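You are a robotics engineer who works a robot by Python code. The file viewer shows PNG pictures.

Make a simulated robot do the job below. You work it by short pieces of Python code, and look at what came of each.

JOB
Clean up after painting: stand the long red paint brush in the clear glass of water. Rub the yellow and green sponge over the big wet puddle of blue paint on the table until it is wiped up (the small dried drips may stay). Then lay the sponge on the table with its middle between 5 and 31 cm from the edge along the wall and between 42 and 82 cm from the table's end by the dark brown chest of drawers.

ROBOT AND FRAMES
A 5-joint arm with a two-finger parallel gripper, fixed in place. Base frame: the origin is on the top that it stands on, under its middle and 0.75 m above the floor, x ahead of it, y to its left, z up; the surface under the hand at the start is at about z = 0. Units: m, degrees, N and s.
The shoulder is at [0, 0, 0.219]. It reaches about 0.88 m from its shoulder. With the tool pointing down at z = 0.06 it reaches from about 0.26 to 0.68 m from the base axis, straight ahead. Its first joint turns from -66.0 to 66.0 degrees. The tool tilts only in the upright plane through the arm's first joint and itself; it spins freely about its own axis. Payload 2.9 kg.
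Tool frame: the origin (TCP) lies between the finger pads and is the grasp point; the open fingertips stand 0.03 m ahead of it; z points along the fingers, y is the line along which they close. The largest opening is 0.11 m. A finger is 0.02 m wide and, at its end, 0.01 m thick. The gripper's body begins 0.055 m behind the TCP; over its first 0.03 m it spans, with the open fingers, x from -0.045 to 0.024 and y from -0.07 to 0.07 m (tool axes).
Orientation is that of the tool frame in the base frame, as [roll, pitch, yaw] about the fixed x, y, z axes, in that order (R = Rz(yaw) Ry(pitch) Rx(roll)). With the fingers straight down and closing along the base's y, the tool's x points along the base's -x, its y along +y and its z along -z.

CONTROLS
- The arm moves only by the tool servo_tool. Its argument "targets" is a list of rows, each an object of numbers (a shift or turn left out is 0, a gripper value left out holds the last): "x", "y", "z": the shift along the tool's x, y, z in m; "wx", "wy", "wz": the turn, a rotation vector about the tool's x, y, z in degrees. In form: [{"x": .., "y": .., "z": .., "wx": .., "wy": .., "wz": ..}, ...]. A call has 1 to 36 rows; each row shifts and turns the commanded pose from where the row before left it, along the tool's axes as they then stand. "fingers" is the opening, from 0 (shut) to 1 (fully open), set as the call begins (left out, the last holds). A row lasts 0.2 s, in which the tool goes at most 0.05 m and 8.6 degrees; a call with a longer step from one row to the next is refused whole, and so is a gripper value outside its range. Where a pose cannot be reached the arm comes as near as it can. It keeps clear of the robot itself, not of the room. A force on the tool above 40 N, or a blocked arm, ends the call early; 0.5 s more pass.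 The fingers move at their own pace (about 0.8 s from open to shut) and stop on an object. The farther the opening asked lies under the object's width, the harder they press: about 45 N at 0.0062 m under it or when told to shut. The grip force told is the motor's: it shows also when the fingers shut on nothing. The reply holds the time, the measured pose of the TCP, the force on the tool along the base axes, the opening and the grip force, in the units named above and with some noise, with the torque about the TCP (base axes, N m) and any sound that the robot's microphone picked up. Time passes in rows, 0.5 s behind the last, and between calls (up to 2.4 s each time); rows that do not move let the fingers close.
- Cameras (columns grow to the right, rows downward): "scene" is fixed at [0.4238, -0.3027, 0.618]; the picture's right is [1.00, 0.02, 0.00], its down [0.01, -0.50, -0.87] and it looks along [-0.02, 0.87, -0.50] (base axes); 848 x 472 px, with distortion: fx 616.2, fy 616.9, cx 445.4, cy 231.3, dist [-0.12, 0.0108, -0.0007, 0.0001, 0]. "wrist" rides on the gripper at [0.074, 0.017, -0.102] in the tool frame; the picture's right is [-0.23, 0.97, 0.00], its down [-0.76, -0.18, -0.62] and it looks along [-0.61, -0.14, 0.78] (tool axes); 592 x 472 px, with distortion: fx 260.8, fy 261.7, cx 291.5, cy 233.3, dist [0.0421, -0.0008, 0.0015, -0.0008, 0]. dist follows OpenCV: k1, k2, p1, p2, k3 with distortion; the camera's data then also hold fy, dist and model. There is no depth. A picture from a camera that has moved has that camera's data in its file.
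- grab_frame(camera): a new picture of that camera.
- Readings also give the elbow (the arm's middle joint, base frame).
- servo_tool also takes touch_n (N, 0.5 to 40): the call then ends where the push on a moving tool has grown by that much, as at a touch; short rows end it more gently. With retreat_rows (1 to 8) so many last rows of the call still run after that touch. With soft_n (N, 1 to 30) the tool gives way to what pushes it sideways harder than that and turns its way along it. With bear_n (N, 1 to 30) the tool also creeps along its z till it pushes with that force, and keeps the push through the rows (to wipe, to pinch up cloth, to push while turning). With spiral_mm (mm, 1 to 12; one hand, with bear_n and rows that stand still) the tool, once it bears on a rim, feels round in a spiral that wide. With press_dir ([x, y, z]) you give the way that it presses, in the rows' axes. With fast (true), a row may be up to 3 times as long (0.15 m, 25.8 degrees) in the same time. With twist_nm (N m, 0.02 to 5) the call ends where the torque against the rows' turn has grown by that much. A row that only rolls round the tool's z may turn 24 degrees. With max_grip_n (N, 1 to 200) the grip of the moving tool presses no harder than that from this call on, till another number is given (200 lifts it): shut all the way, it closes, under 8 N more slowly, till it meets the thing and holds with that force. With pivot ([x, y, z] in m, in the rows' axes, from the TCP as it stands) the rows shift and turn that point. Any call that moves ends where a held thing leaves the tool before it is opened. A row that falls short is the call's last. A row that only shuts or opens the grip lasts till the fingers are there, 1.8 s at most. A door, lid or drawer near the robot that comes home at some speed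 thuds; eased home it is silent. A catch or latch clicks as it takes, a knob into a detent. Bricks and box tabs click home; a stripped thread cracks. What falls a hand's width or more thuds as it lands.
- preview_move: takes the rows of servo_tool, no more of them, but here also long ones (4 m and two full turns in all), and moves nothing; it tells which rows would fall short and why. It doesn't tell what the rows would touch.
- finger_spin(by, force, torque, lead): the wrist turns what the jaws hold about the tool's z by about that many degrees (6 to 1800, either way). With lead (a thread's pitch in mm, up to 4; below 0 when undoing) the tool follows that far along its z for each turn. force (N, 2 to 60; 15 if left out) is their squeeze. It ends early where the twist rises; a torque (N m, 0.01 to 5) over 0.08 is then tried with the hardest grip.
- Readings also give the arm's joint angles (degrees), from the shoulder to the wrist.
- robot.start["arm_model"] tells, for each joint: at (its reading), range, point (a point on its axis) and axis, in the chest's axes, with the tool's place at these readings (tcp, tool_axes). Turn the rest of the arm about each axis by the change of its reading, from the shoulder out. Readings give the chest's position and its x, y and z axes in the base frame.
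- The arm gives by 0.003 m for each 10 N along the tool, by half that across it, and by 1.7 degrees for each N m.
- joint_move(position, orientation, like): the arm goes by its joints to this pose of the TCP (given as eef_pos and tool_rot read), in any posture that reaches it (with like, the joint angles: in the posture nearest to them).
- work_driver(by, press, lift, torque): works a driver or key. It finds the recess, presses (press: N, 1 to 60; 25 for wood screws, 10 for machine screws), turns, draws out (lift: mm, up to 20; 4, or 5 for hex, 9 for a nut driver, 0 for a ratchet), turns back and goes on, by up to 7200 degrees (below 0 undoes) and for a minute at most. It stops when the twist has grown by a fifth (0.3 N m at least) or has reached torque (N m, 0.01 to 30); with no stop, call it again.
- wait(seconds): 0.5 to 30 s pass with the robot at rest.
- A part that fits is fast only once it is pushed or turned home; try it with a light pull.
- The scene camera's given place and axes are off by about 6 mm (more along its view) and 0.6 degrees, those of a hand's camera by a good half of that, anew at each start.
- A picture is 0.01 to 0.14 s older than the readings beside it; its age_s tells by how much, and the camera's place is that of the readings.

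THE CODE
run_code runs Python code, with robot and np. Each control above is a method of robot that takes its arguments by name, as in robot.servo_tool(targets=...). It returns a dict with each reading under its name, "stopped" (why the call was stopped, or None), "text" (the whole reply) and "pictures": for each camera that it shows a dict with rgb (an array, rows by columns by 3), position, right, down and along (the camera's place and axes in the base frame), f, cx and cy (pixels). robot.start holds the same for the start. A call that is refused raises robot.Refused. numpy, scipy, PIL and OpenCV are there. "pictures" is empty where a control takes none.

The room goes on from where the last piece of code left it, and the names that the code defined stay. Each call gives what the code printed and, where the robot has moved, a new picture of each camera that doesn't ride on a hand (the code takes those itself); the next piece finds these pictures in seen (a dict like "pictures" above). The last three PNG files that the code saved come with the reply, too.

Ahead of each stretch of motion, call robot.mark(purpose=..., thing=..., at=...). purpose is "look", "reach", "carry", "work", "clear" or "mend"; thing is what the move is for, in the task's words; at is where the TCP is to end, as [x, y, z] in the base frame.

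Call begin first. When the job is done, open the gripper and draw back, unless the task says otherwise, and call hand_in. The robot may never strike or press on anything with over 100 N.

Request:
begin()

```text
The code runs in /workdir/runs/start0.
t: 0.0
eef_pos: [0.2406, 0.3047, 0.4038]
tool_rot: [-180.0, 0.0, 179.9]
force: [0.0, -0.3, -0.1]
ft_torque: [0.0, 0.01, -0.03]
gripper_width: 0.1101
finger_force: 0.0
joint angles: [-51.5, 3.5, 0.0, 83.1, 0.0, 93.3, 51.5]
elbow: [0.0318, 0.0406, 0.5561]
chest position: [0.0003, 0.0013, 0.2189]
chest axes: [[1.0, 0.0, 0.0], [0.0, 1.0, 0.0], [0.0, 0.0, 1.0]]
at 0 s; pictures: scene
```

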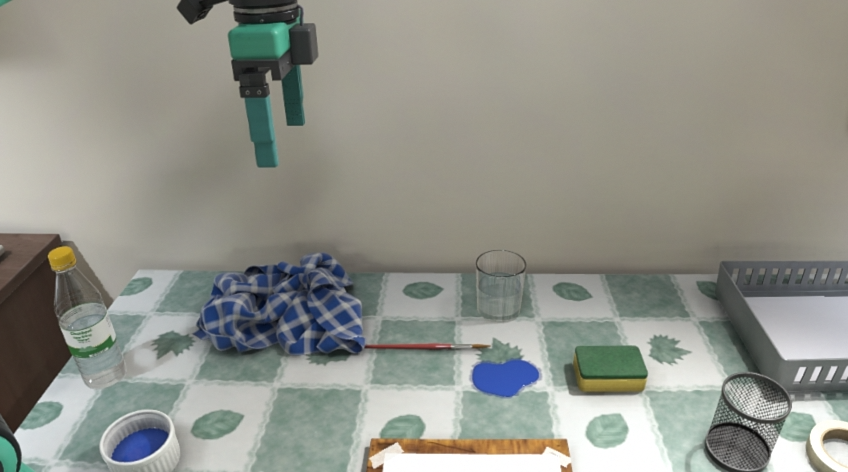

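```python
import json
from PIL import Image
s=robot.start
for k,v in s.items():
    if k!='pictures': print(k, v)
for k,v in s['pictures'].items():
    print(k,{a:b for a,b in v.items() if a!='rgb'})
sc=robot.grab_frame(camera='scene'); w=robot.grab_frame(camera='wrist')
print(sc.keys(), w['text'])
S0=sc['pictures']['scene']; W0=w['pictures']['wrist']
print({a:b for a,b in W0.items() if a!='rgb'})
Image.fromarray(S0['rgb']).resize((1696,944),Image.LANCZOS).save('s0.png')
Image.fromarray(W0['rgb']).resize((1184,944),Image.LANCZOS).save('w0.png')
```

```text
stopped None
text t: 0.0
eef_pos: [0.2406, 0.3047, 0.4038]
tool_rot: [-180.0, 0.0, 179.9]
force: [0.0, -0.3, -0.1]
ft_torque: [0.0, 0.01, -0.03]
gripper_width: 0.1101
finger_force: 0.0
joint angles: [-51.5, 3.5, 0.0, 83.1, 0.0, 93.3, 51.5]
elbow: [0.0318, 0.0406, 0.5561]
chest position: [0.0003, 0.0013, 0.2189]
chest axes: [[1.0, 0.0, 0.0], [0.0, 1.0, 0.0], [0.0, 0.0, 1.0]]
t 0.0
eef_pos [0.2406, 0.3047, 0.4038]
tool_rot [-180.0, 0.0, 179.9]
force [0.0, -0.3, -0.1]
ft_torque [0.0, 0.01, -0.03]
gripper_width 0.1101
finger_force 0.0
joint angles [-51.5, 3.5, 0.0, 83.1, 0.0, 93.3, 51.5]
elbow [0.0318, 0.0406, 0.5561]
chest position [0.0003, 0.0013, 0.2189]
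chest axes [[1.0, 0.0, 0.0], [0.0, 1.0, 0.0], [0.0, 0.0, 1.0]]
arm_model {'at': [-51.53, 3.54, 0.0, 83.14, 0.0, 93.29, 51.49], 'range': [[-64.0, 64.0], [-84.0, 118.0], [0.0, 0.0], [2.0, 147.0], [0.0, 0.0], [-107.0, 124.0], [-172.0, 172.0]], 'point': [[0.0, 0.0, -0.119], [0.0, 0.0, 0.0], [0.0039, 0.0049, 0.1018], [0.0311, 0.0391, 0.3376], [0.0976, 0.1229, 0.3729], [0.2412, 0.3036, 0.3863], [0.2412, 0.3036, 0.3203]], 'axis': [[0.0, 0.0, -1.0], [-0.7829, 0.6221, 0.0], [0.0, 0.0, 0.0], [-0.7829, 0.6221, 0.0], [0.0, 0.0, 0.0], [-0.7829, 0.6221, 0.0], [0.0003, 0.0004, -1.0]], 'slides': [False, False, False, False, False, False, False], 'tcp': [0.2413, 0.3037, 0.1853], 'tool_axes': [[-1.0, -0.0006, -0.0003], [-0.0007, 1.0, 0.0004], [0.0003, 0.0004, -1.0]]}
scene {'position': array([ 0.4238, -0.3027,  0.618 ]), 'right': array([0.9998, 0.0181, 0.    ]), 'down': array([ 0.009 , -0.4983, -0.8669]), 'along': array([-0.0157,  0.8668, -0.4984]), 'f': 616.2, 'cx': 445.4, 'cy': 231.3, 'fy': 616.9, 'dist': array([-1.20e-01,  1.08e-02, -7.00e-04,  1.00e-04,  0.00e+00]), 'model': 'radial', 'age_s': 0.096}
wrist {'position': array([0.1667, 0.3208, 0.5086]), 'right': array([2.273e-01, 9.738e-01, 8.000e-04]), 'down': array([ 0.7611, -0.1781,  0.6237]), 'along': array([ 0.6075, -0.1412, -0.7816]), 'f': 260.8, 'cx': 291.5, 'cy': 233.3, 'fy': 261.7, 'dist': array([ 0.0421, -0.0008,  0.0015, -0.0008,  0.    ]), 'model': 'radial', 'age_s': 0.086}
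dict_keys(['stopped', 'text', 'taken', 'pictures']) taken
{'position': array([0.1667, 0.3208, 0.5086]), 'right': array([2.273e-01, 9.738e-01, 8.000e-04]), 'down': array([ 0.7611, -0.1781,  0.6237]), 'along': array([ 0.6075, -0.1412, -0.7816]), 'f': 260.8, 'cx': 291.5, 'cy': 233.3, 'fy': 261.7, 'dist': array([ 0.0421, -0.0008,  0.0015, -0.0008,  0.    ]), 'model': 'radial', 'age_s': 0.086}
at 0 s; pictures: s0.png, w0.png
```

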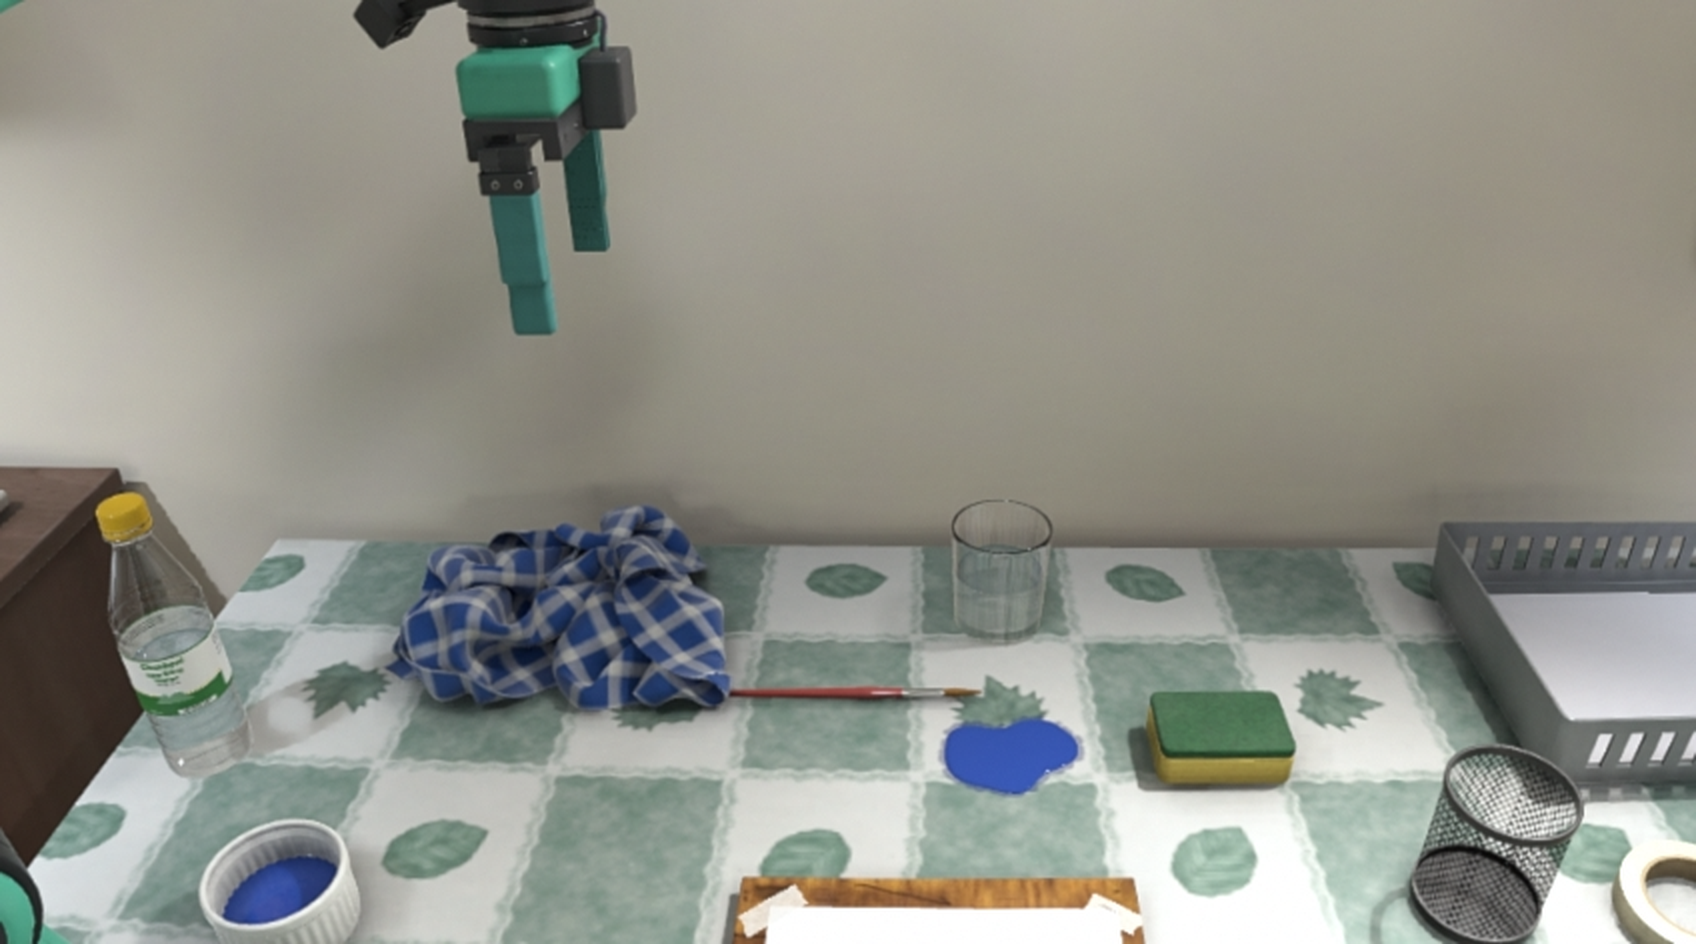

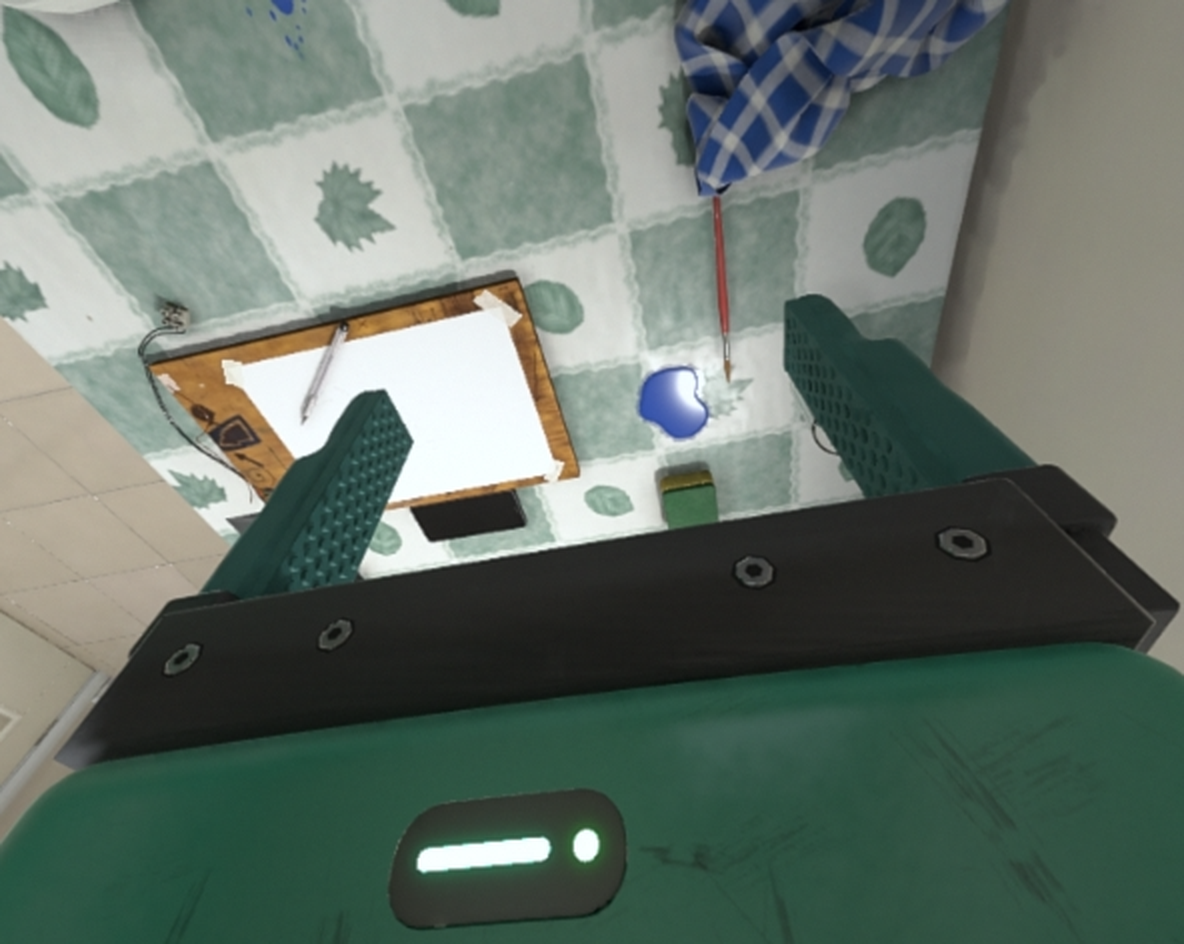

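```python
import cv2
from scipy.spatial.transform import Rotation as Rot
def Kof(P): return np.array([[P['f'],0,P['cx']],[0,P['fy'],P['cy']],[0,0,1.]])
def Rof(P): return np.array([P['right'],P['down'],P['along']]).T
def ray(P,u,v):
    p=cv2.undistortPointsIter(np.array([[[u,v]]],float),Kof(P),np.array(P['dist'],float),None,None,(3,100,1e-10))[0,0]
    d=Rof(P)@np.array([p[0],p[1],1.]); return d/np.linalg.norm(d)
def onz(P,u,v,z=0.):
    d=ray(P,u,v); o=np.array(P['position']); return o+d*(z-o[2])/d[2]
def proj(P,X):
    X=np.atleast_2d(np.array(X,float)); c=(X-P['position'])@Rof(P)
    return cv2.projectPoints(c,np.zeros(3),np.zeros(3),Kof(P),np.array(P['dist'],float))[0][:,0]
def tri(obs):
    A=np.zeros((3,3));b=np.zeros(3)
    for P,u,v in obs:
        d=ray(P,u,v);M=np.eye(3)-np.outer(d,d);A+=M;b+=M@P['position']
    X=np.linalg.solve(A,b)
    return X,[np.linalg.norm(np.cross(X-P['position'],ray(P,u,v))) for P,u,v in obs]
def crop(P,box,k,name,pts=None):
    rgb=P['rgb'] if isinstance(P,dict) else P
    x0,y0,x1,y1=box
    im=np.array(Image.fromarray(np.clip(rgb,0,255).astype(np.uint8)).crop(box).resize(((x1-x0)*k,(y1-y0)*k),Image.BICUBIC))
    st=10 if k>=6 else (20 if k>=3 else 50)
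    for x in range((x0//st+1)*st,x1,st):
        X=int((x-x0+.5)*k);cv2.line(im,(X,0),(X,8),(255,0,0),1);cv2.putText(im,str(x),(X-12,20),0,.4,(255,0,0),1)
    for y in range((y0//st+1)*st,y1,st):
        Y=int((y-y0+.5)*k);cv2.line(im,(0,Y),(8,Y),(255,0,0),1);cv2.putText(im,str(y),(10,Y+4),0,.4,(255,0,0),1)
    if pts is not None:
        for u,v in pts:
            if abs(u)<5000 and abs(v)<5000: cv2.circle(im,(int((u-x0+.5)*k),int((v-y0+.5)*k)),2,(255,0,255),-1)
    Image.fromarray(im).save(name)
def avg(cam,n=6):
    L=[robot.grab_frame(camera=cam)['pictures'][cam] for i in range(n)]
    P=dict(L[-1]);P['rgb']=np.mean([l['rgb'].astype(float) for l in L],0).round().astype(np.uint8)
    for k in ['position','right','down','along']: P[k]=np.mean([l[k] for l in L],0)
    return P
np.set_printoptions(precision=4,suppress=True)
S0=avg('scene');W0=avg('wrist')
crop(S0,(330,235,560,410),6,'a.png')
crop(W0,(310,60,440,240),6,'b.png')
for n,(u,v) in dict(corner=(138,270),edge_r=(715,274),left_e=(15,431),bend=(365,346),btip=(490,346),glassb=(499,308),pud=(505,377),sp=(610,392)).items():
    print(n,onz(S0,u,v))
for n,(u,v) in dict(bend=(358,98),btip=(364,191),pud=(337,201),edge=(501,10),edge2=(467,175)).items():
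    print(n,onz(W0,u,v))
```

```text
corner [-0.1669  0.6165  0.    ]
edge_r [0.9019 0.6237 0.    ]
left_e [-0.1692  0.2184  0.    ]
bend [0.2879 0.4186 0.    ]
btip [0.4787 0.4225 0.    ]
glassb [0.4978 0.5188 0.    ]
pud [0.4974 0.3548 0.    ]
sp [0.6431 0.3248 0.    ]
bend [0.294  0.4112 0.    ]
btip [0.4826 0.4116 0.    ]
pud [0.4945 0.3507 0.    ]
edge [0.2301 0.6171 0.    ]
edge2 [0.494  0.6209 0.    ]
at 0 s; pictures: a.png, b.png
```

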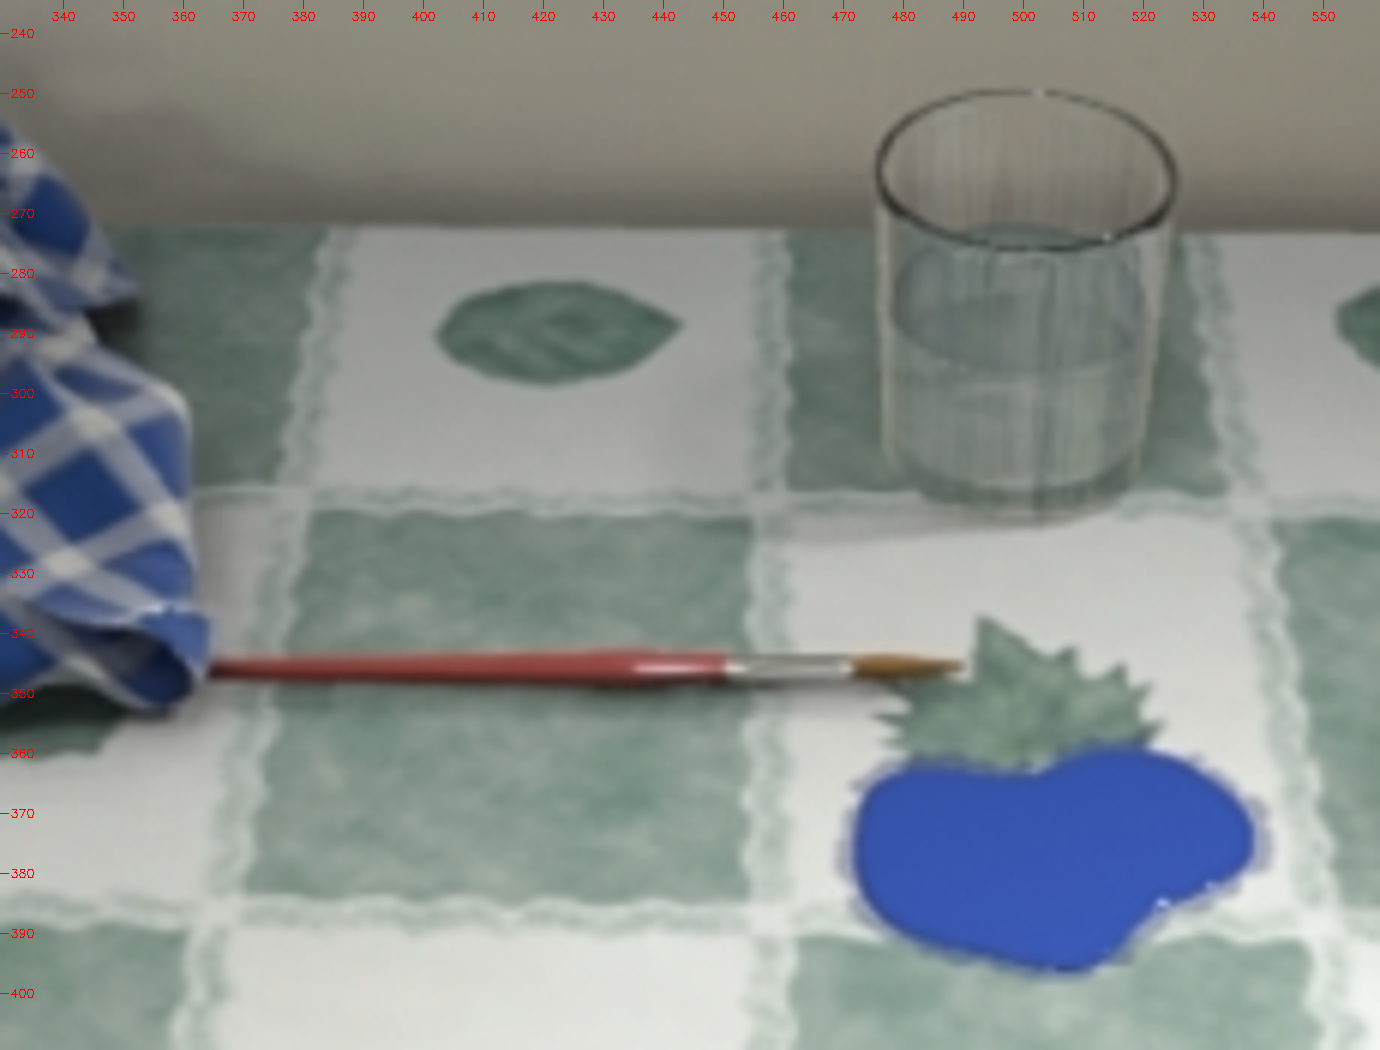

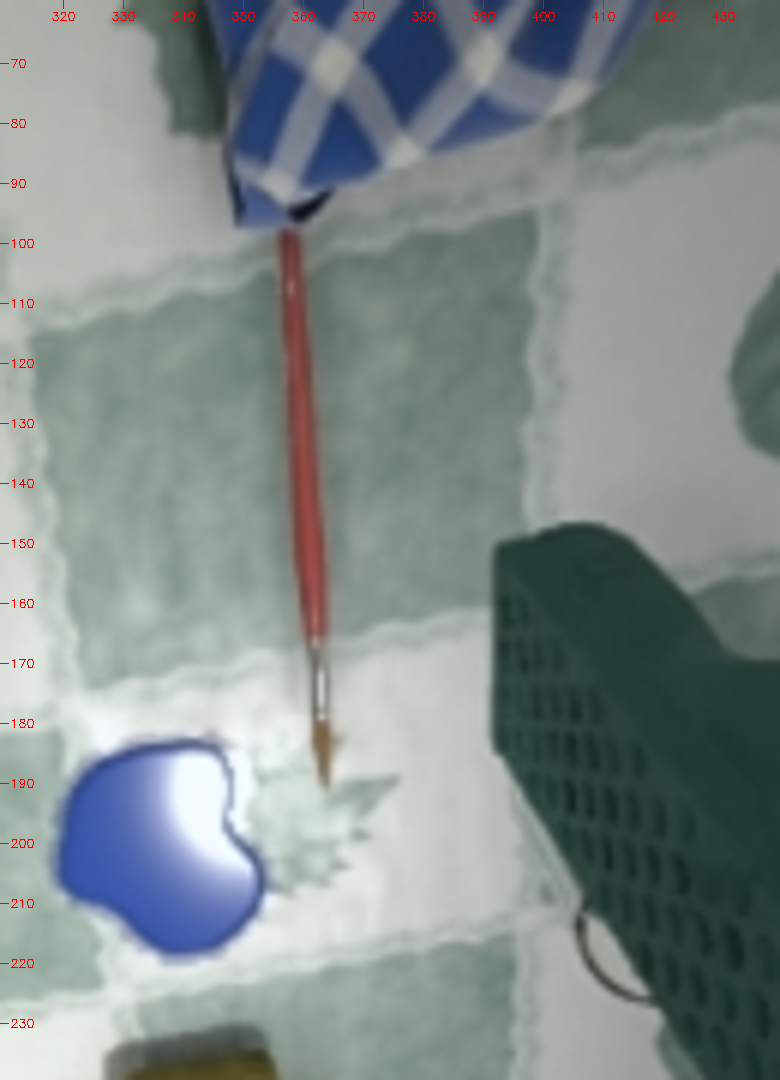

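```python
def ortho(P,x0,x1,y0,y1,res=0.001,z=0.):
    xs=np.arange(x0,x1,res);ys=np.arange(y1,y0,-res)
    X,Y=np.meshgrid(xs,ys);Q=np.stack([X.ravel(),Y.ravel(),np.full(X.size,z)],1)
    c=(Q-P['position'])@Rof(P); ok=c[:,2]>0.01
    a=c[:,0]/c[:,2];b=c[:,1]/c[:,2];r2=a*a+b*b;k1,k2,p1,p2,k3=P['dist']
    f=1+k1*r2+k2*r2**2
    u=(a*f+2*p1*a*b+p2*(r2+2*a*a))*P['f']+P['cx'];v=(b*f+p1*(r2+2*b*b)+2*p2*a*b)*P['fy']+P['cy']
    u[~ok|(r2>3)]=-10
    return cv2.remap(P['rgb'],u.reshape(X.shape).astype(np.float32),v.reshape(X.shape).astype(np.float32),cv2.INTER_CUBIC)
def grid(im,x0,x1,y0,y1,res=0.001,st=0.1):
    im=im.copy()
    for x in np.arange(np.ceil(x0/st)*st,x1,st):
        X=int(round((x-x0)/res));cv2.line(im,(X,0),(X,im.shape[0]),(255,0,0),1);cv2.putText(im,'%.2f'%x,(X+2,12),0,.4,(255,0,0),1)
    for y in np.arange(np.ceil(y0/st)*st,y1,st):
        Y=int(round((y1-y)/res));cv2.line(im,(0,Y),(im.shape[1],Y),(255,0,0),1);cv2.putText(im,'%.2f'%y,(2,Y-2),0,.4,(255,0,0),1)
    return im
B=(-0.25,1.0,-0.1,0.7)
Image.fromarray(grid(ortho(S0,*B),*B)).save('a.png');Image.fromarray(grid(ortho(W0,*B),*B)).save('b.png')
from scipy.optimize import least_squares
def circ(c,r,z,n=360):
    t=np.linspace(0,2*np.pi,n);return np.stack([c[0]+r*np.cos(t),c[1]+r*np.sin(t),np.full(n,z)],1)
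def fitglass(S):
    def f(p):
        a=proj(S,circ(p[:2],p[2],p[3]));b=proj(S,circ(p[:2],p[4],0))
        return [a[:,0].min()-475.6,a[:,0].max()-525.4,a[:,1].min()-249.7,a[:,1].max()-276,b[:,1].max()-322.3,b[:,0].min()-477.3,b[:,0].max()-520]
    r=least_squares(f,[.5,.52,.038,.085,.034],diff_step=1e-4);return r.x,r.fun
print(fitglass(S0))
print(tri([(S0,490,345.5),(W0,363.8,191)]),tri([(S0,450.5,345.5),(W0,362.2,166.5)]),tri([(S0,471.3,345.5),(W0,363,179.5)]))
crop(S0,(555,325,670,410),8,'c.png')
```

```text
(array([0.4964, 0.5162, 0.039 , 0.0915, 0.0353]), array([ 0.5047,  0.2106, -0.2581,  0.2787, -0.0409, -0.3888, -0.3609]))
(array([0.4769, 0.4098, 0.0109]), [np.float64(0.0011120295450021457), np.float64(0.001112029545002149)]) (array([0.4184, 0.4092, 0.0113]), [np.float64(0.00021465320705352597), np.float64(0.00021465320705348474)]) (array([0.449 , 0.4096, 0.0108]), [np.float64(0.0009959892785990178), np.float64(0.0009959892785990374)])
at 0 s; pictures: a.png, b.png, c.png
```

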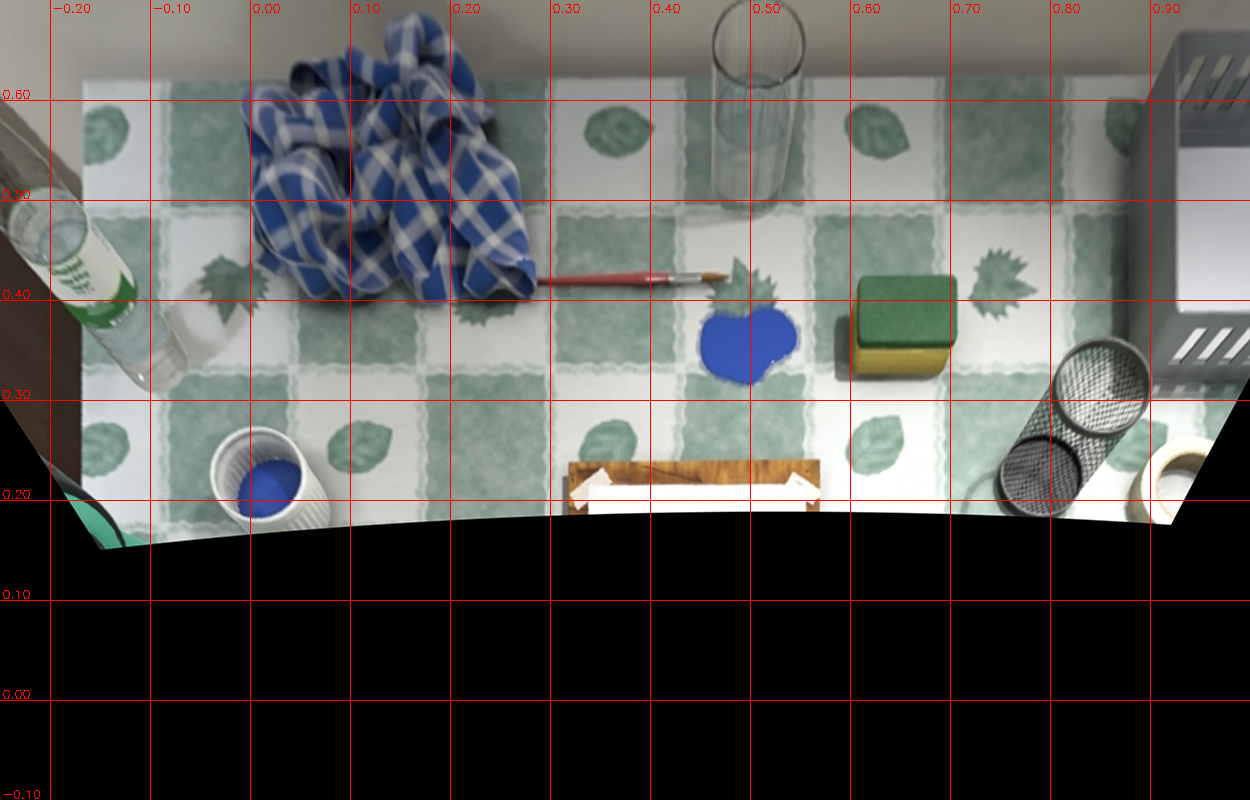

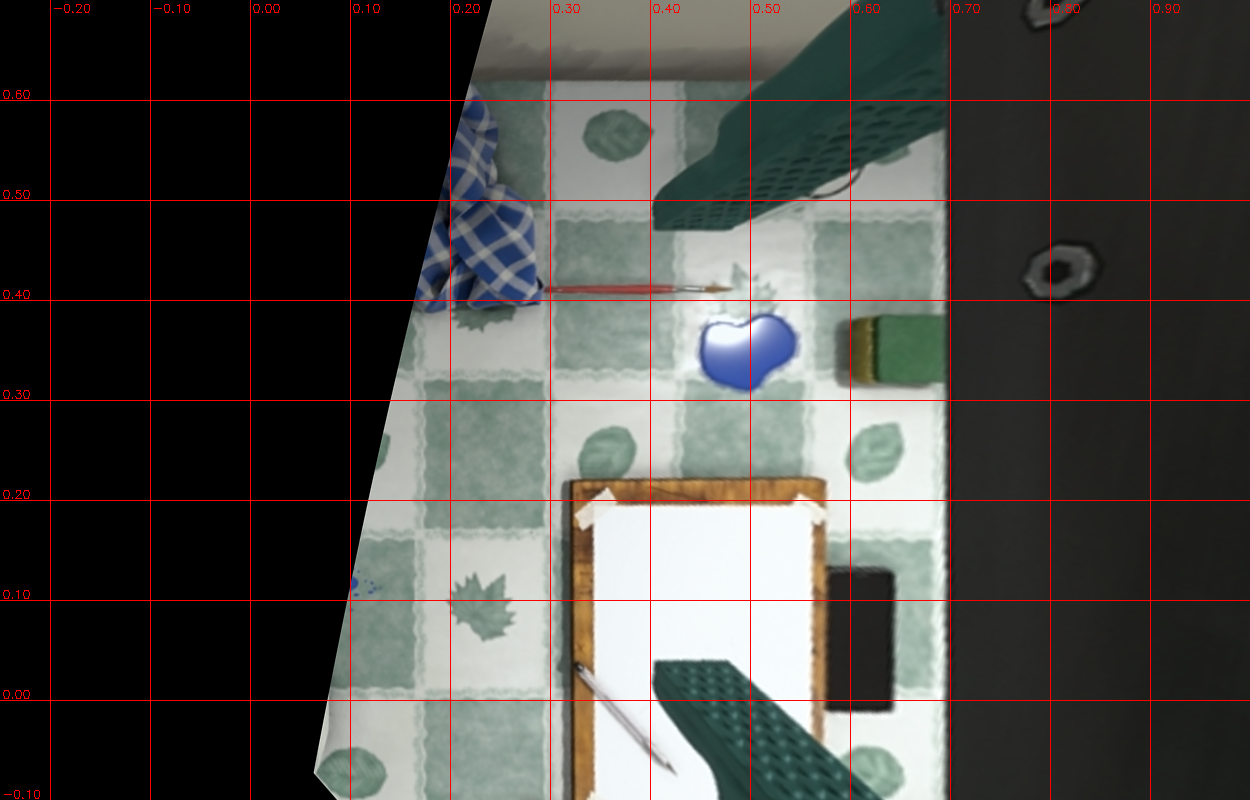

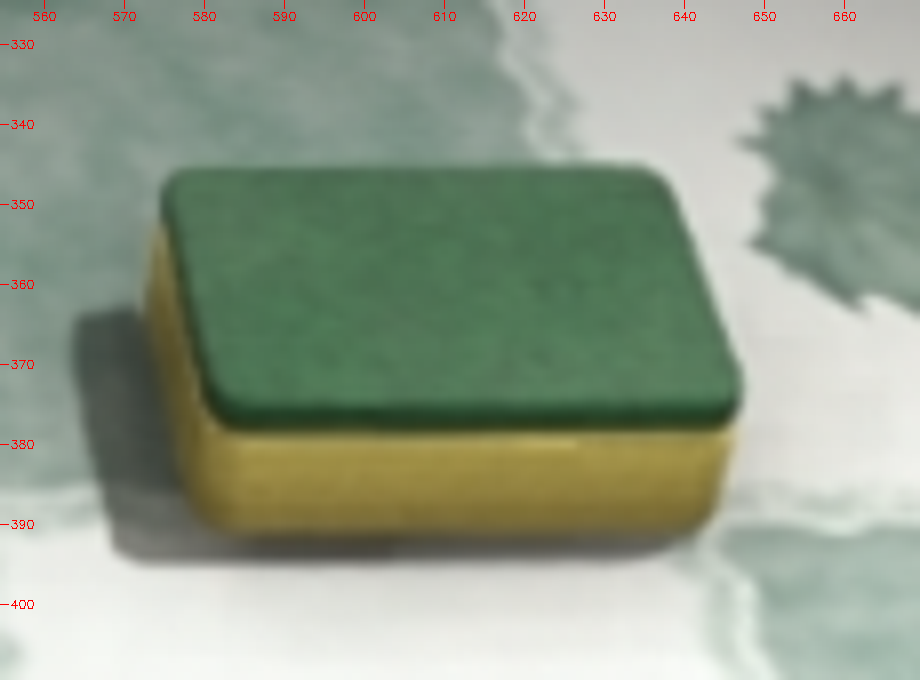

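```python
R0=np.diag([-1.,1,-1])
def Rz(a): return Rot.from_euler('z',a,degrees=True).as_matrix()
def Ry(a): return Rot.from_euler('y',a,degrees=True).as_matrix()
def azof(p): return np.degrees(np.arctan2(p[1],p[0]))
def Rq(q): return Rz(azof(q))@Ry(-q[3])@R0@Rz(q[4])   # q = x,y,z,tilt,roll
def Rr(r): return Rot.from_euler('xyz',r['tool_rot'],degrees=True).as_matrix()
def qof(r):
    p=np.array(r['eef_pos']);M=Rz(-azof(p))@Rr(r);a=np.degrees(np.arctan2(M[0,2],-M[2,2]))
    N=R0@Ry(a)@M;return np.array([*p,a,np.degrees(np.arctan2(N[1,0],N[0,0]))])
def rows_of(q0,qs):
    out=[];p=np.array(q0[:3]);R=Rq(q0)
    for q in qs:
        R2=Rq(q);d=R.T@(np.array(q[:3])-p);w=Rot.from_matrix(R.T@R2).as_rotvec(degrees=True)
        out.append(dict(zip(['x','y','z','wx','wy','wz'],map(float,[*d,*w]))));p=np.array(q[:3]);R=R2
    return out
def ease(n,r=0.3):
    t=(np.arange(n)+.5)/n;v=np.minimum(1,np.minimum(t,1-t)/r);return np.cumsum(v)/v.sum()
from math import comb
def bez(C,n,r=0.3):
    C=np.array(C,float);m=len(C)-1
    return [sum(comb(m,i)*(1-s)**(m-i)*s**i*C[i] for i in range(m+1)) for s in ease(n,r)]
def mx(rows): return max(np.linalg.norm([r['x'],r['y'],r['z']]) for r in rows),max(np.linalg.norm([r['wx'],r['wy'],r['wz']]) for r in rows)
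# rim check in the wrist picture
for uv in [(406.3,214),(409.3,221),(416,225.8)]:
    X=onz(W0,*uv,0.0915);print(X,np.linalg.norm(X[:2]-[.4964,.5162]))
q0=qof(robot.start);print(q0)
g=np.array([0.337,0.411,0.095]);q1=np.array([*g,0,azof(g)])
qs=bez([q0,[0.325,0.398,0.25,0,q1[4]],q1],13)
rows=rows_of(q0,qs);print(mx(rows));print(robot.preview_move(targets=rows)['text'])
robot.mark(purpose='reach',thing='long red paint brush',at=[0.337,0.411,0.031])
r=robot.servo_tool(targets=rows,fingers=0.3);print(r['text'],qof(r))
W1=avg('wrist',4)
crop(W1,(0,0,592,330),3,'a.png',proj(W1,[[x,0.411,0.004] for x in np.arange(.29,.481,.01)]))
```

```text
[0.495  0.4709 0.0915] 0.04535555504244823
[0.5134 0.4772 0.0915] 0.04258477826889404
[0.5285 0.4904 0.0915] 0.04118275576710285
[ 0.2406  0.3047  0.4038 -0.     51.8044]
(np.float64(0.039840872612913227), np.float64(0.028812384862662598))
every row is in reach
t: 3.2
eef_pos: [0.3372, 0.4096, 0.0958]
tool_rot: [-180.0, 0.0, -180.0]
force: [0.0, -0.1, -1.2]
ft_torque: [0.0, 0.0, 0.01]
gripper_width: 0.0328
finger_force: 0.0
joint angles: [-50.5, 38.6, 0.0, 86.2, 0.0, 55.1, 50.5]
elbow: [0.1495, 0.1801, 0.4664]
joints allow a turn about the tool's z of: [120.0, -220.0]
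chest position: [0.0003, 0.0013, 0.2189]
chest axes: [[1.0, 0.0, 0.0], [0.0, 1.0, 0.0], [0.0, 0.0, 1.0]] [ 0.3372  0.4096  0.0958 -0.     50.5373]
at 3 s; pictures: scene, a.png
```

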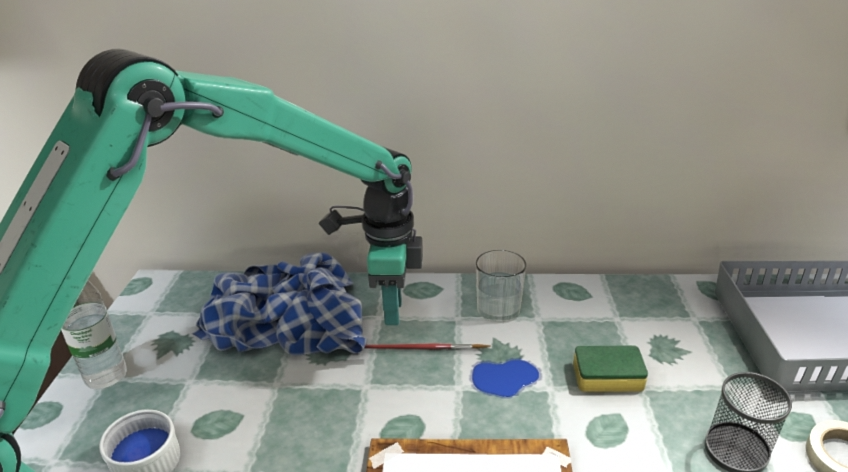

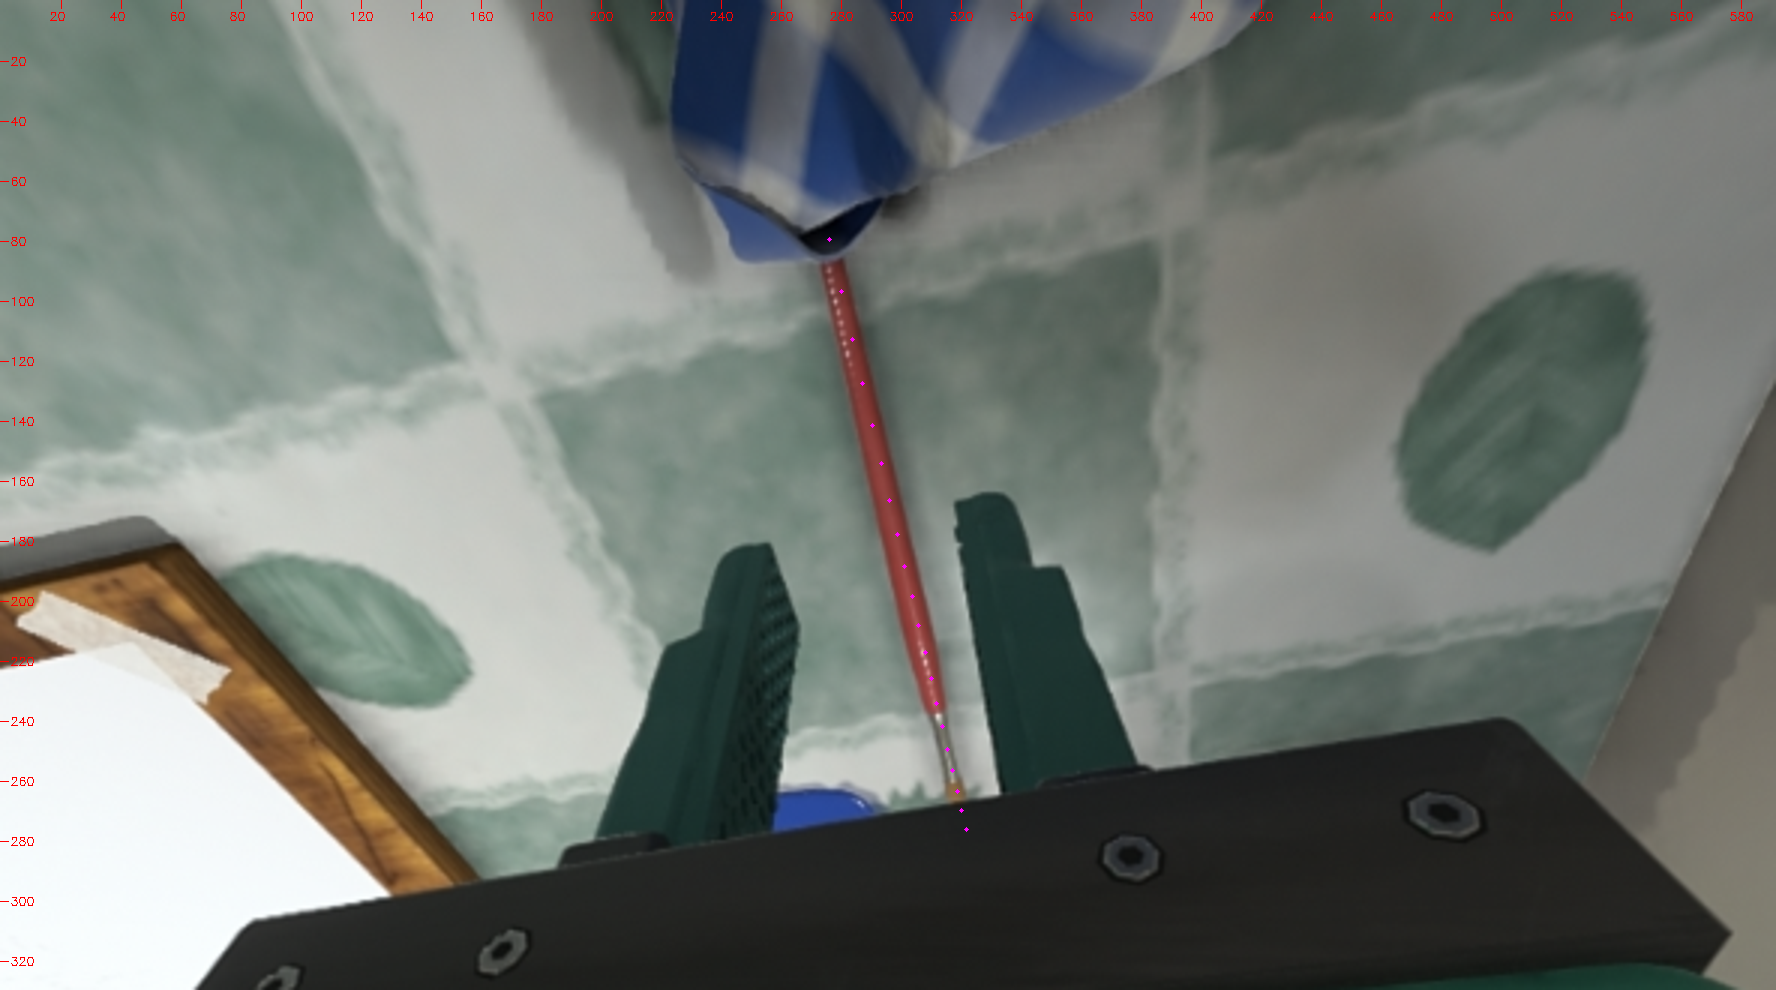

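```python
def T(r,v): return np.array(r['eef_pos'])+np.array(v)@Rr(r).T
print(proj(W1,T(r,[[.01,-.0164,.03],[.01,.0164,.03],[-.01,-.0164,.03]])))
S1=seen['scene']
B=(0.25,0.55,0.2,0.65)
ims=[grid(ortho(P,*B,res=0.0006),*B,res=0.0006,st=0.05) for P in (S0,W0,W1)]
Image.fromarray(np.hstack(ims)).save('a.png')
crop(S1,(360,270,430,350),10,'b.png',proj(S1,T(r,[[.01,-.0264,.03],[-.01,-.0264,.03],[-.01,.0164,.03]])))
print(tri([(W0,362.2,166.5),(W1,312,237.5)]),tri([(S0,450.5,345.5),(W1,312,237.5)]))
print(onz(W1,277.5,90,.004),onz(W1,312,237.5,.004))
print(W1['position'],T(r,[0.074,0.017,-0.102]))
```

```text
[[257.9187 182.5452]
 [315.8647 170.1523]
 [267.9678 211.6984]]
(array([0.4204, 0.4103, 0.008 ]), [np.float64(0.0007178153544098787), np.float64(0.0007178153544099762)]) (array([0.4187, 0.4109, 0.0104]), [np.float64(0.0002876832006140639), np.float64(0.00028768320061415913)])
[0.2959 0.4104 0.004 ] [0.4244 0.4104 0.004 ]
[0.2641 0.4267 0.1976] [0.2632 0.4266 0.1978]
at 3 s; pictures: a.png, b.png
```

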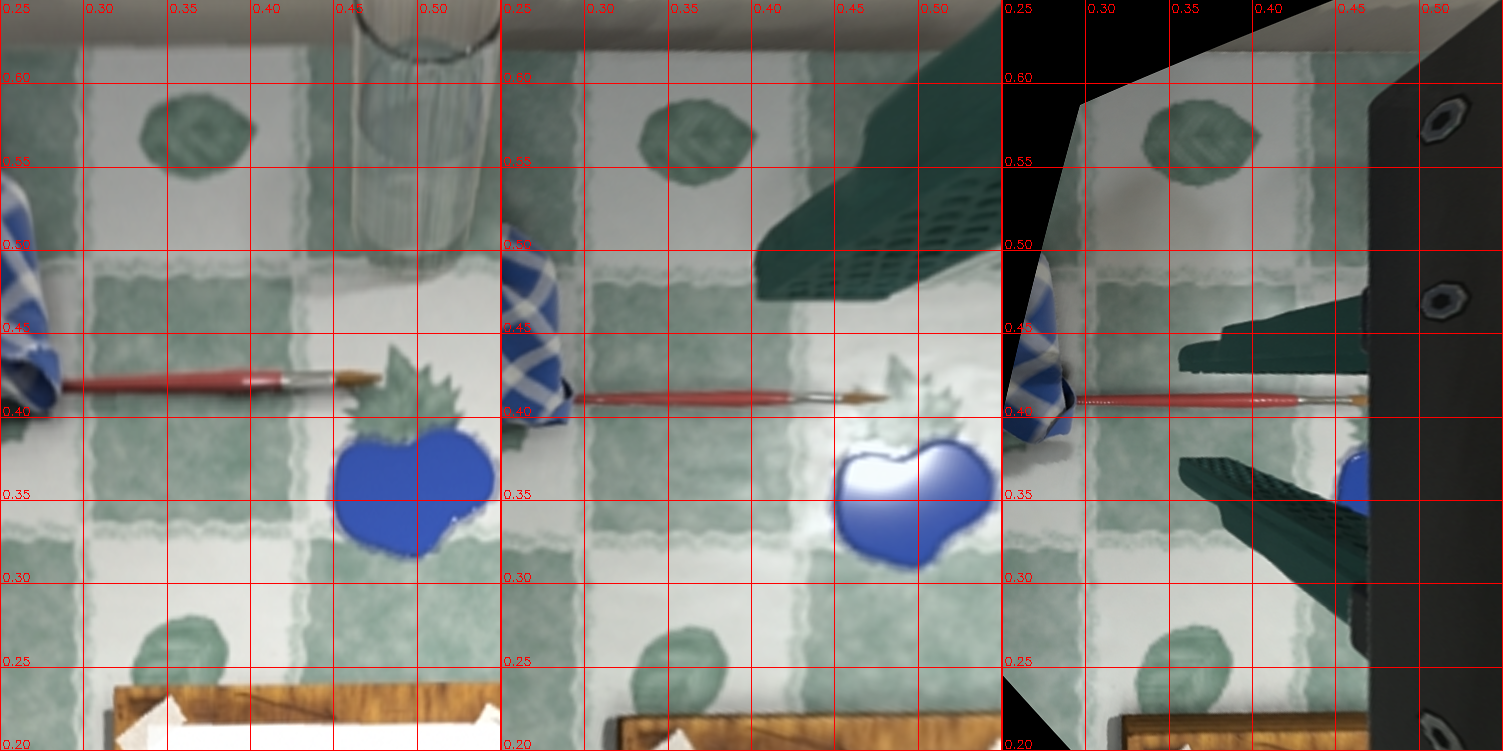

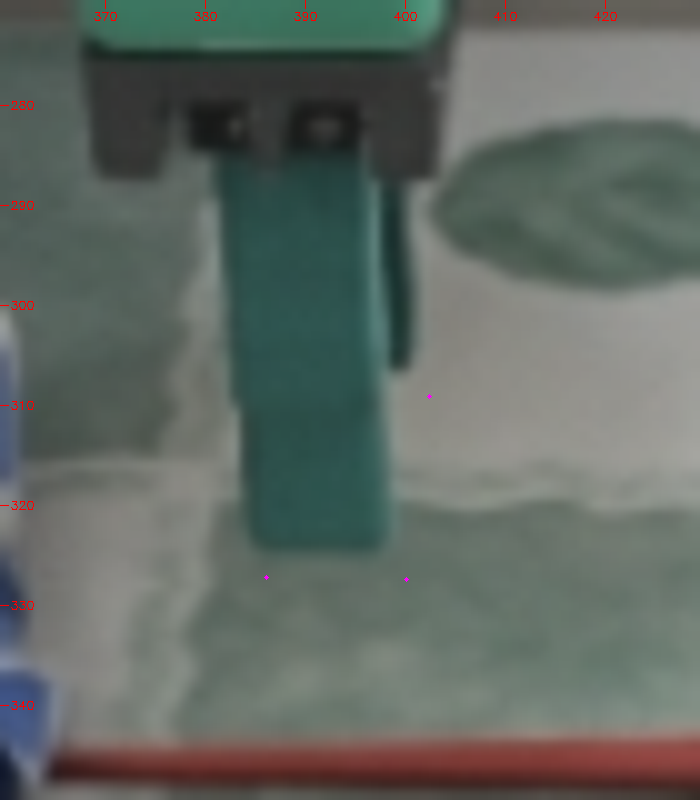

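```python
qc=q1.copy()
q2=qc.copy();q2[1]+=0.0005;q2[2]=0.036
r=robot.servo_tool(targets=rows_of(qc,bez([qc,q2],5)),fingers=0.24);print(r['eef_pos'],r['force'],r['stopped'])
r=robot.servo_tool(targets=[dict(z=0.0015)]*5+[dict(z=-0.001)],touch_n=2.5,retreat_rows=1);print(r['text'])
W2=avg('wrist',3);crop(W2,(150,60,450,300),4,'a.png')
```

```text
[0.337, 0.4099, 0.0357] [0.6, -0.3, -0.3] None
t: 6.3
eef_pos: [0.337, 0.4107, 0.0296]
tool_rot: [-180.0, 0.0, -180.0]
force: [-0.3, -0.6, 0.5]
ft_torque: [0.0, -0.01, -0.02]
gripper_width: 0.027
finger_force: 0.1
joint angles: [-50.6, 45.0, 0.0, 87.5, 0.0, 47.5, 50.5]
elbow: [0.1677, 0.2022, 0.4386]
joints allow a turn about the tool's z of: [120.0, -220.0]
chest position: [0.0003, 0.0013, 0.2189]
chest axes: [[1.0, 0.0, 0.0], [0.0, 1.0, 0.0], [0.0, 0.0, 1.0]]
stopped in row 6: the force on the tool changed by as much as was asked; the commanded pose now lies on the row's line, as far along as the tool got
at 6 s; pictures: scene, a.png
```

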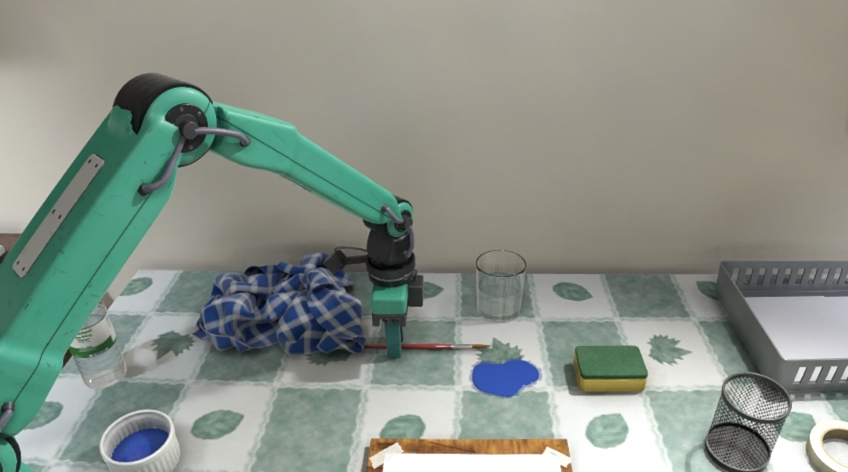

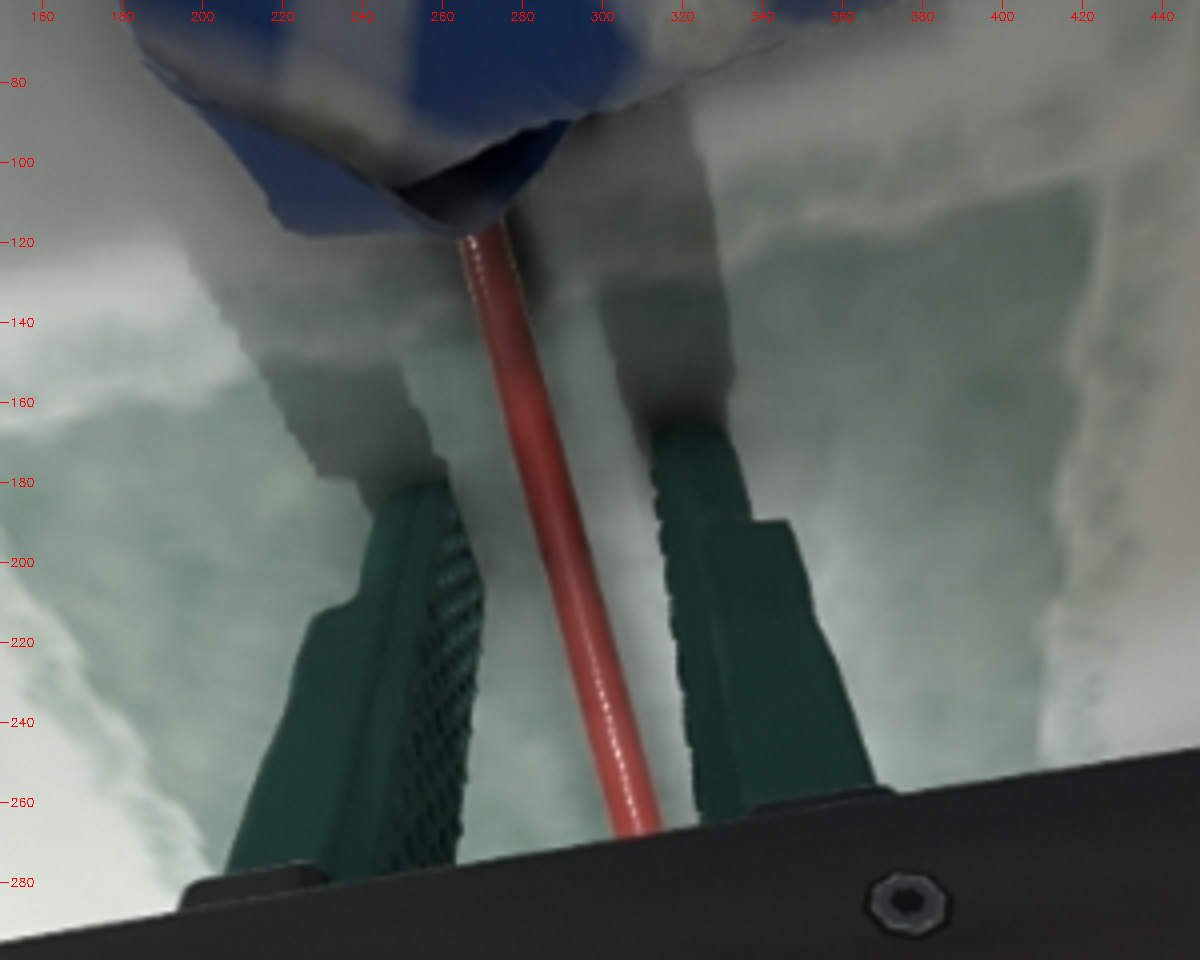

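```python
r=robot.servo_tool(targets=[{}],fingers=0,max_grip_n=25);print(r['eef_pos'],r['force'],r['gripper_width'],r['finger_force'],r['t'])
rg=r
if 0.003<r['gripper_width']<0.011:
    qc=qof(r);p=qc[:3]+[0.075,0,0.012];q3=np.array([*p,0,azof(p)])
    robot.mark(purpose='carry',thing='long red paint brush',at=list(map(float,p)))
    qm=qc+(q3-qc)*0.25;qm[2]=qc[2]+0.006
    r=robot.servo_tool(targets=rows_of(qc,bez([qc,qm,q3],8)));print(r['text']);qc=q3
W3=avg('wrist',3);crop(W3,(0,0,592,330),2,'a.png')
```

```text
[0.337, 0.4106, 0.0297] [-0.2, 1.0, 0.4] 0.0055 21.8 7.8
t: 9.7
eef_pos: [0.4126, 0.4101, 0.042]
tool_rot: [-180.0, 0.0, -180.0]
force: [0.1, 0.1, -0.7]
ft_torque: [0.04, -0.02, -0.01]
gripper_width: 0.0055
finger_force: 22.3
joint angles: [-44.9, 51.2, 0.0, 72.8, 0.0, 56.0, 44.8]
elbow: [0.1998, 0.2014, 0.411]
joints allow a turn about the tool's z of: [120.0, -210.0]
chest position: [0.0003, 0.0013, 0.2189]
chest axes: [[1.0, 0.0, 0.0], [0.0, 1.0, 0.0], [0.0, 0.0, 1.0]]
at 10 s; pictures: scene, a.png
```

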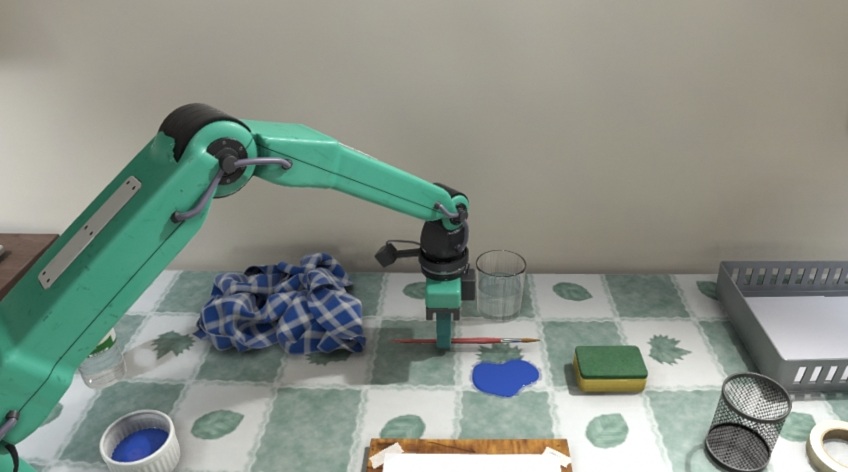

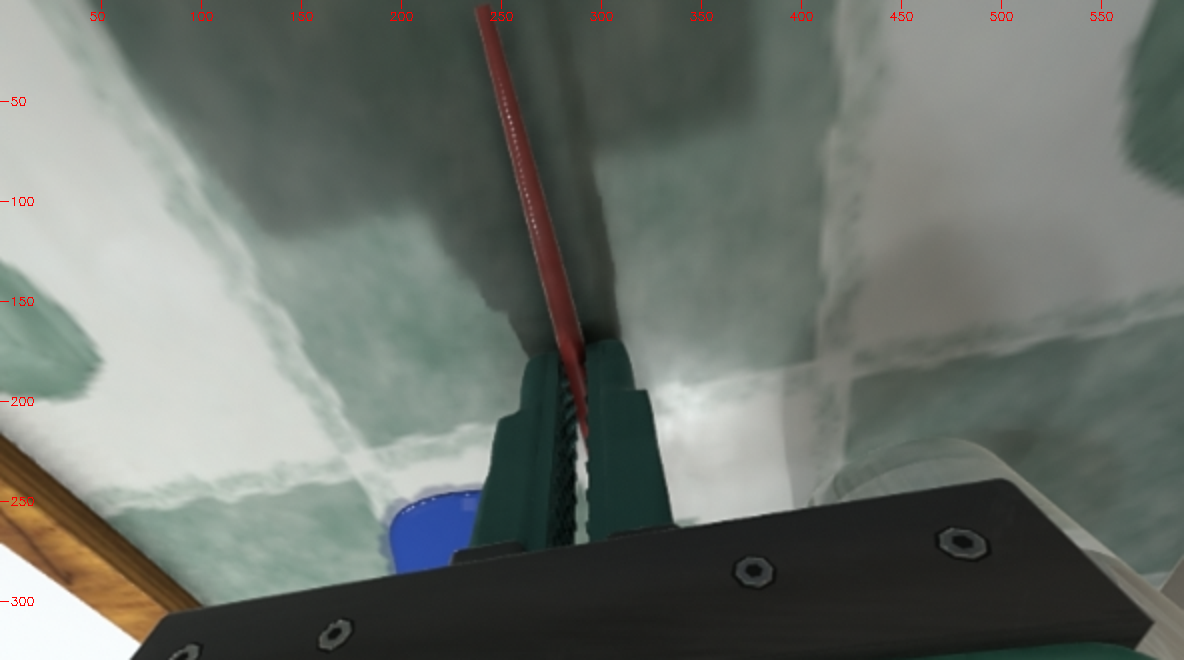

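```python
S3=avg('scene',5)
# scene camera: small image shift found from the fingertips and the cloth pattern
def fix(S):
    S=dict(S);S['cx']=445.4-1.6;S['cy']=231.3-2.1;return S
print(fitglass(fix(S0)))
G=fitglass(fix(S0))[0]
tip=np.array([-0.1435,0,0.0255]);end=np.array([0.079,0,0.0262])
crop(S3,(375,300,555,370),8,'a.png',proj(fix(S3),T(r,[tip,end,[.01,-.013,.03],[-.01,-.013,.03]])))
crop(W3,(380,190,592,330),6,'b.png',np.vstack([proj(W3,circ(G[:2],G[4],0,60)),proj(W3,circ(G[:2],G[2],G[3],60))]))
crop(W0,(385,180,450,240),10,'c.png',np.vstack([proj(W0,circ(G[:2],G[4],0,40)),proj(W0,circ(G[:2],G[2],G[3],40))]))
```

```text
(array([0.4987, 0.5107, 0.0388, 0.0912, 0.0352]), array([ 0.5749,  0.2196, -0.3114,  0.334 , -0.0469, -0.4325, -0.4004]))
at 10 s; pictures: a.png, b.png, c.png
```

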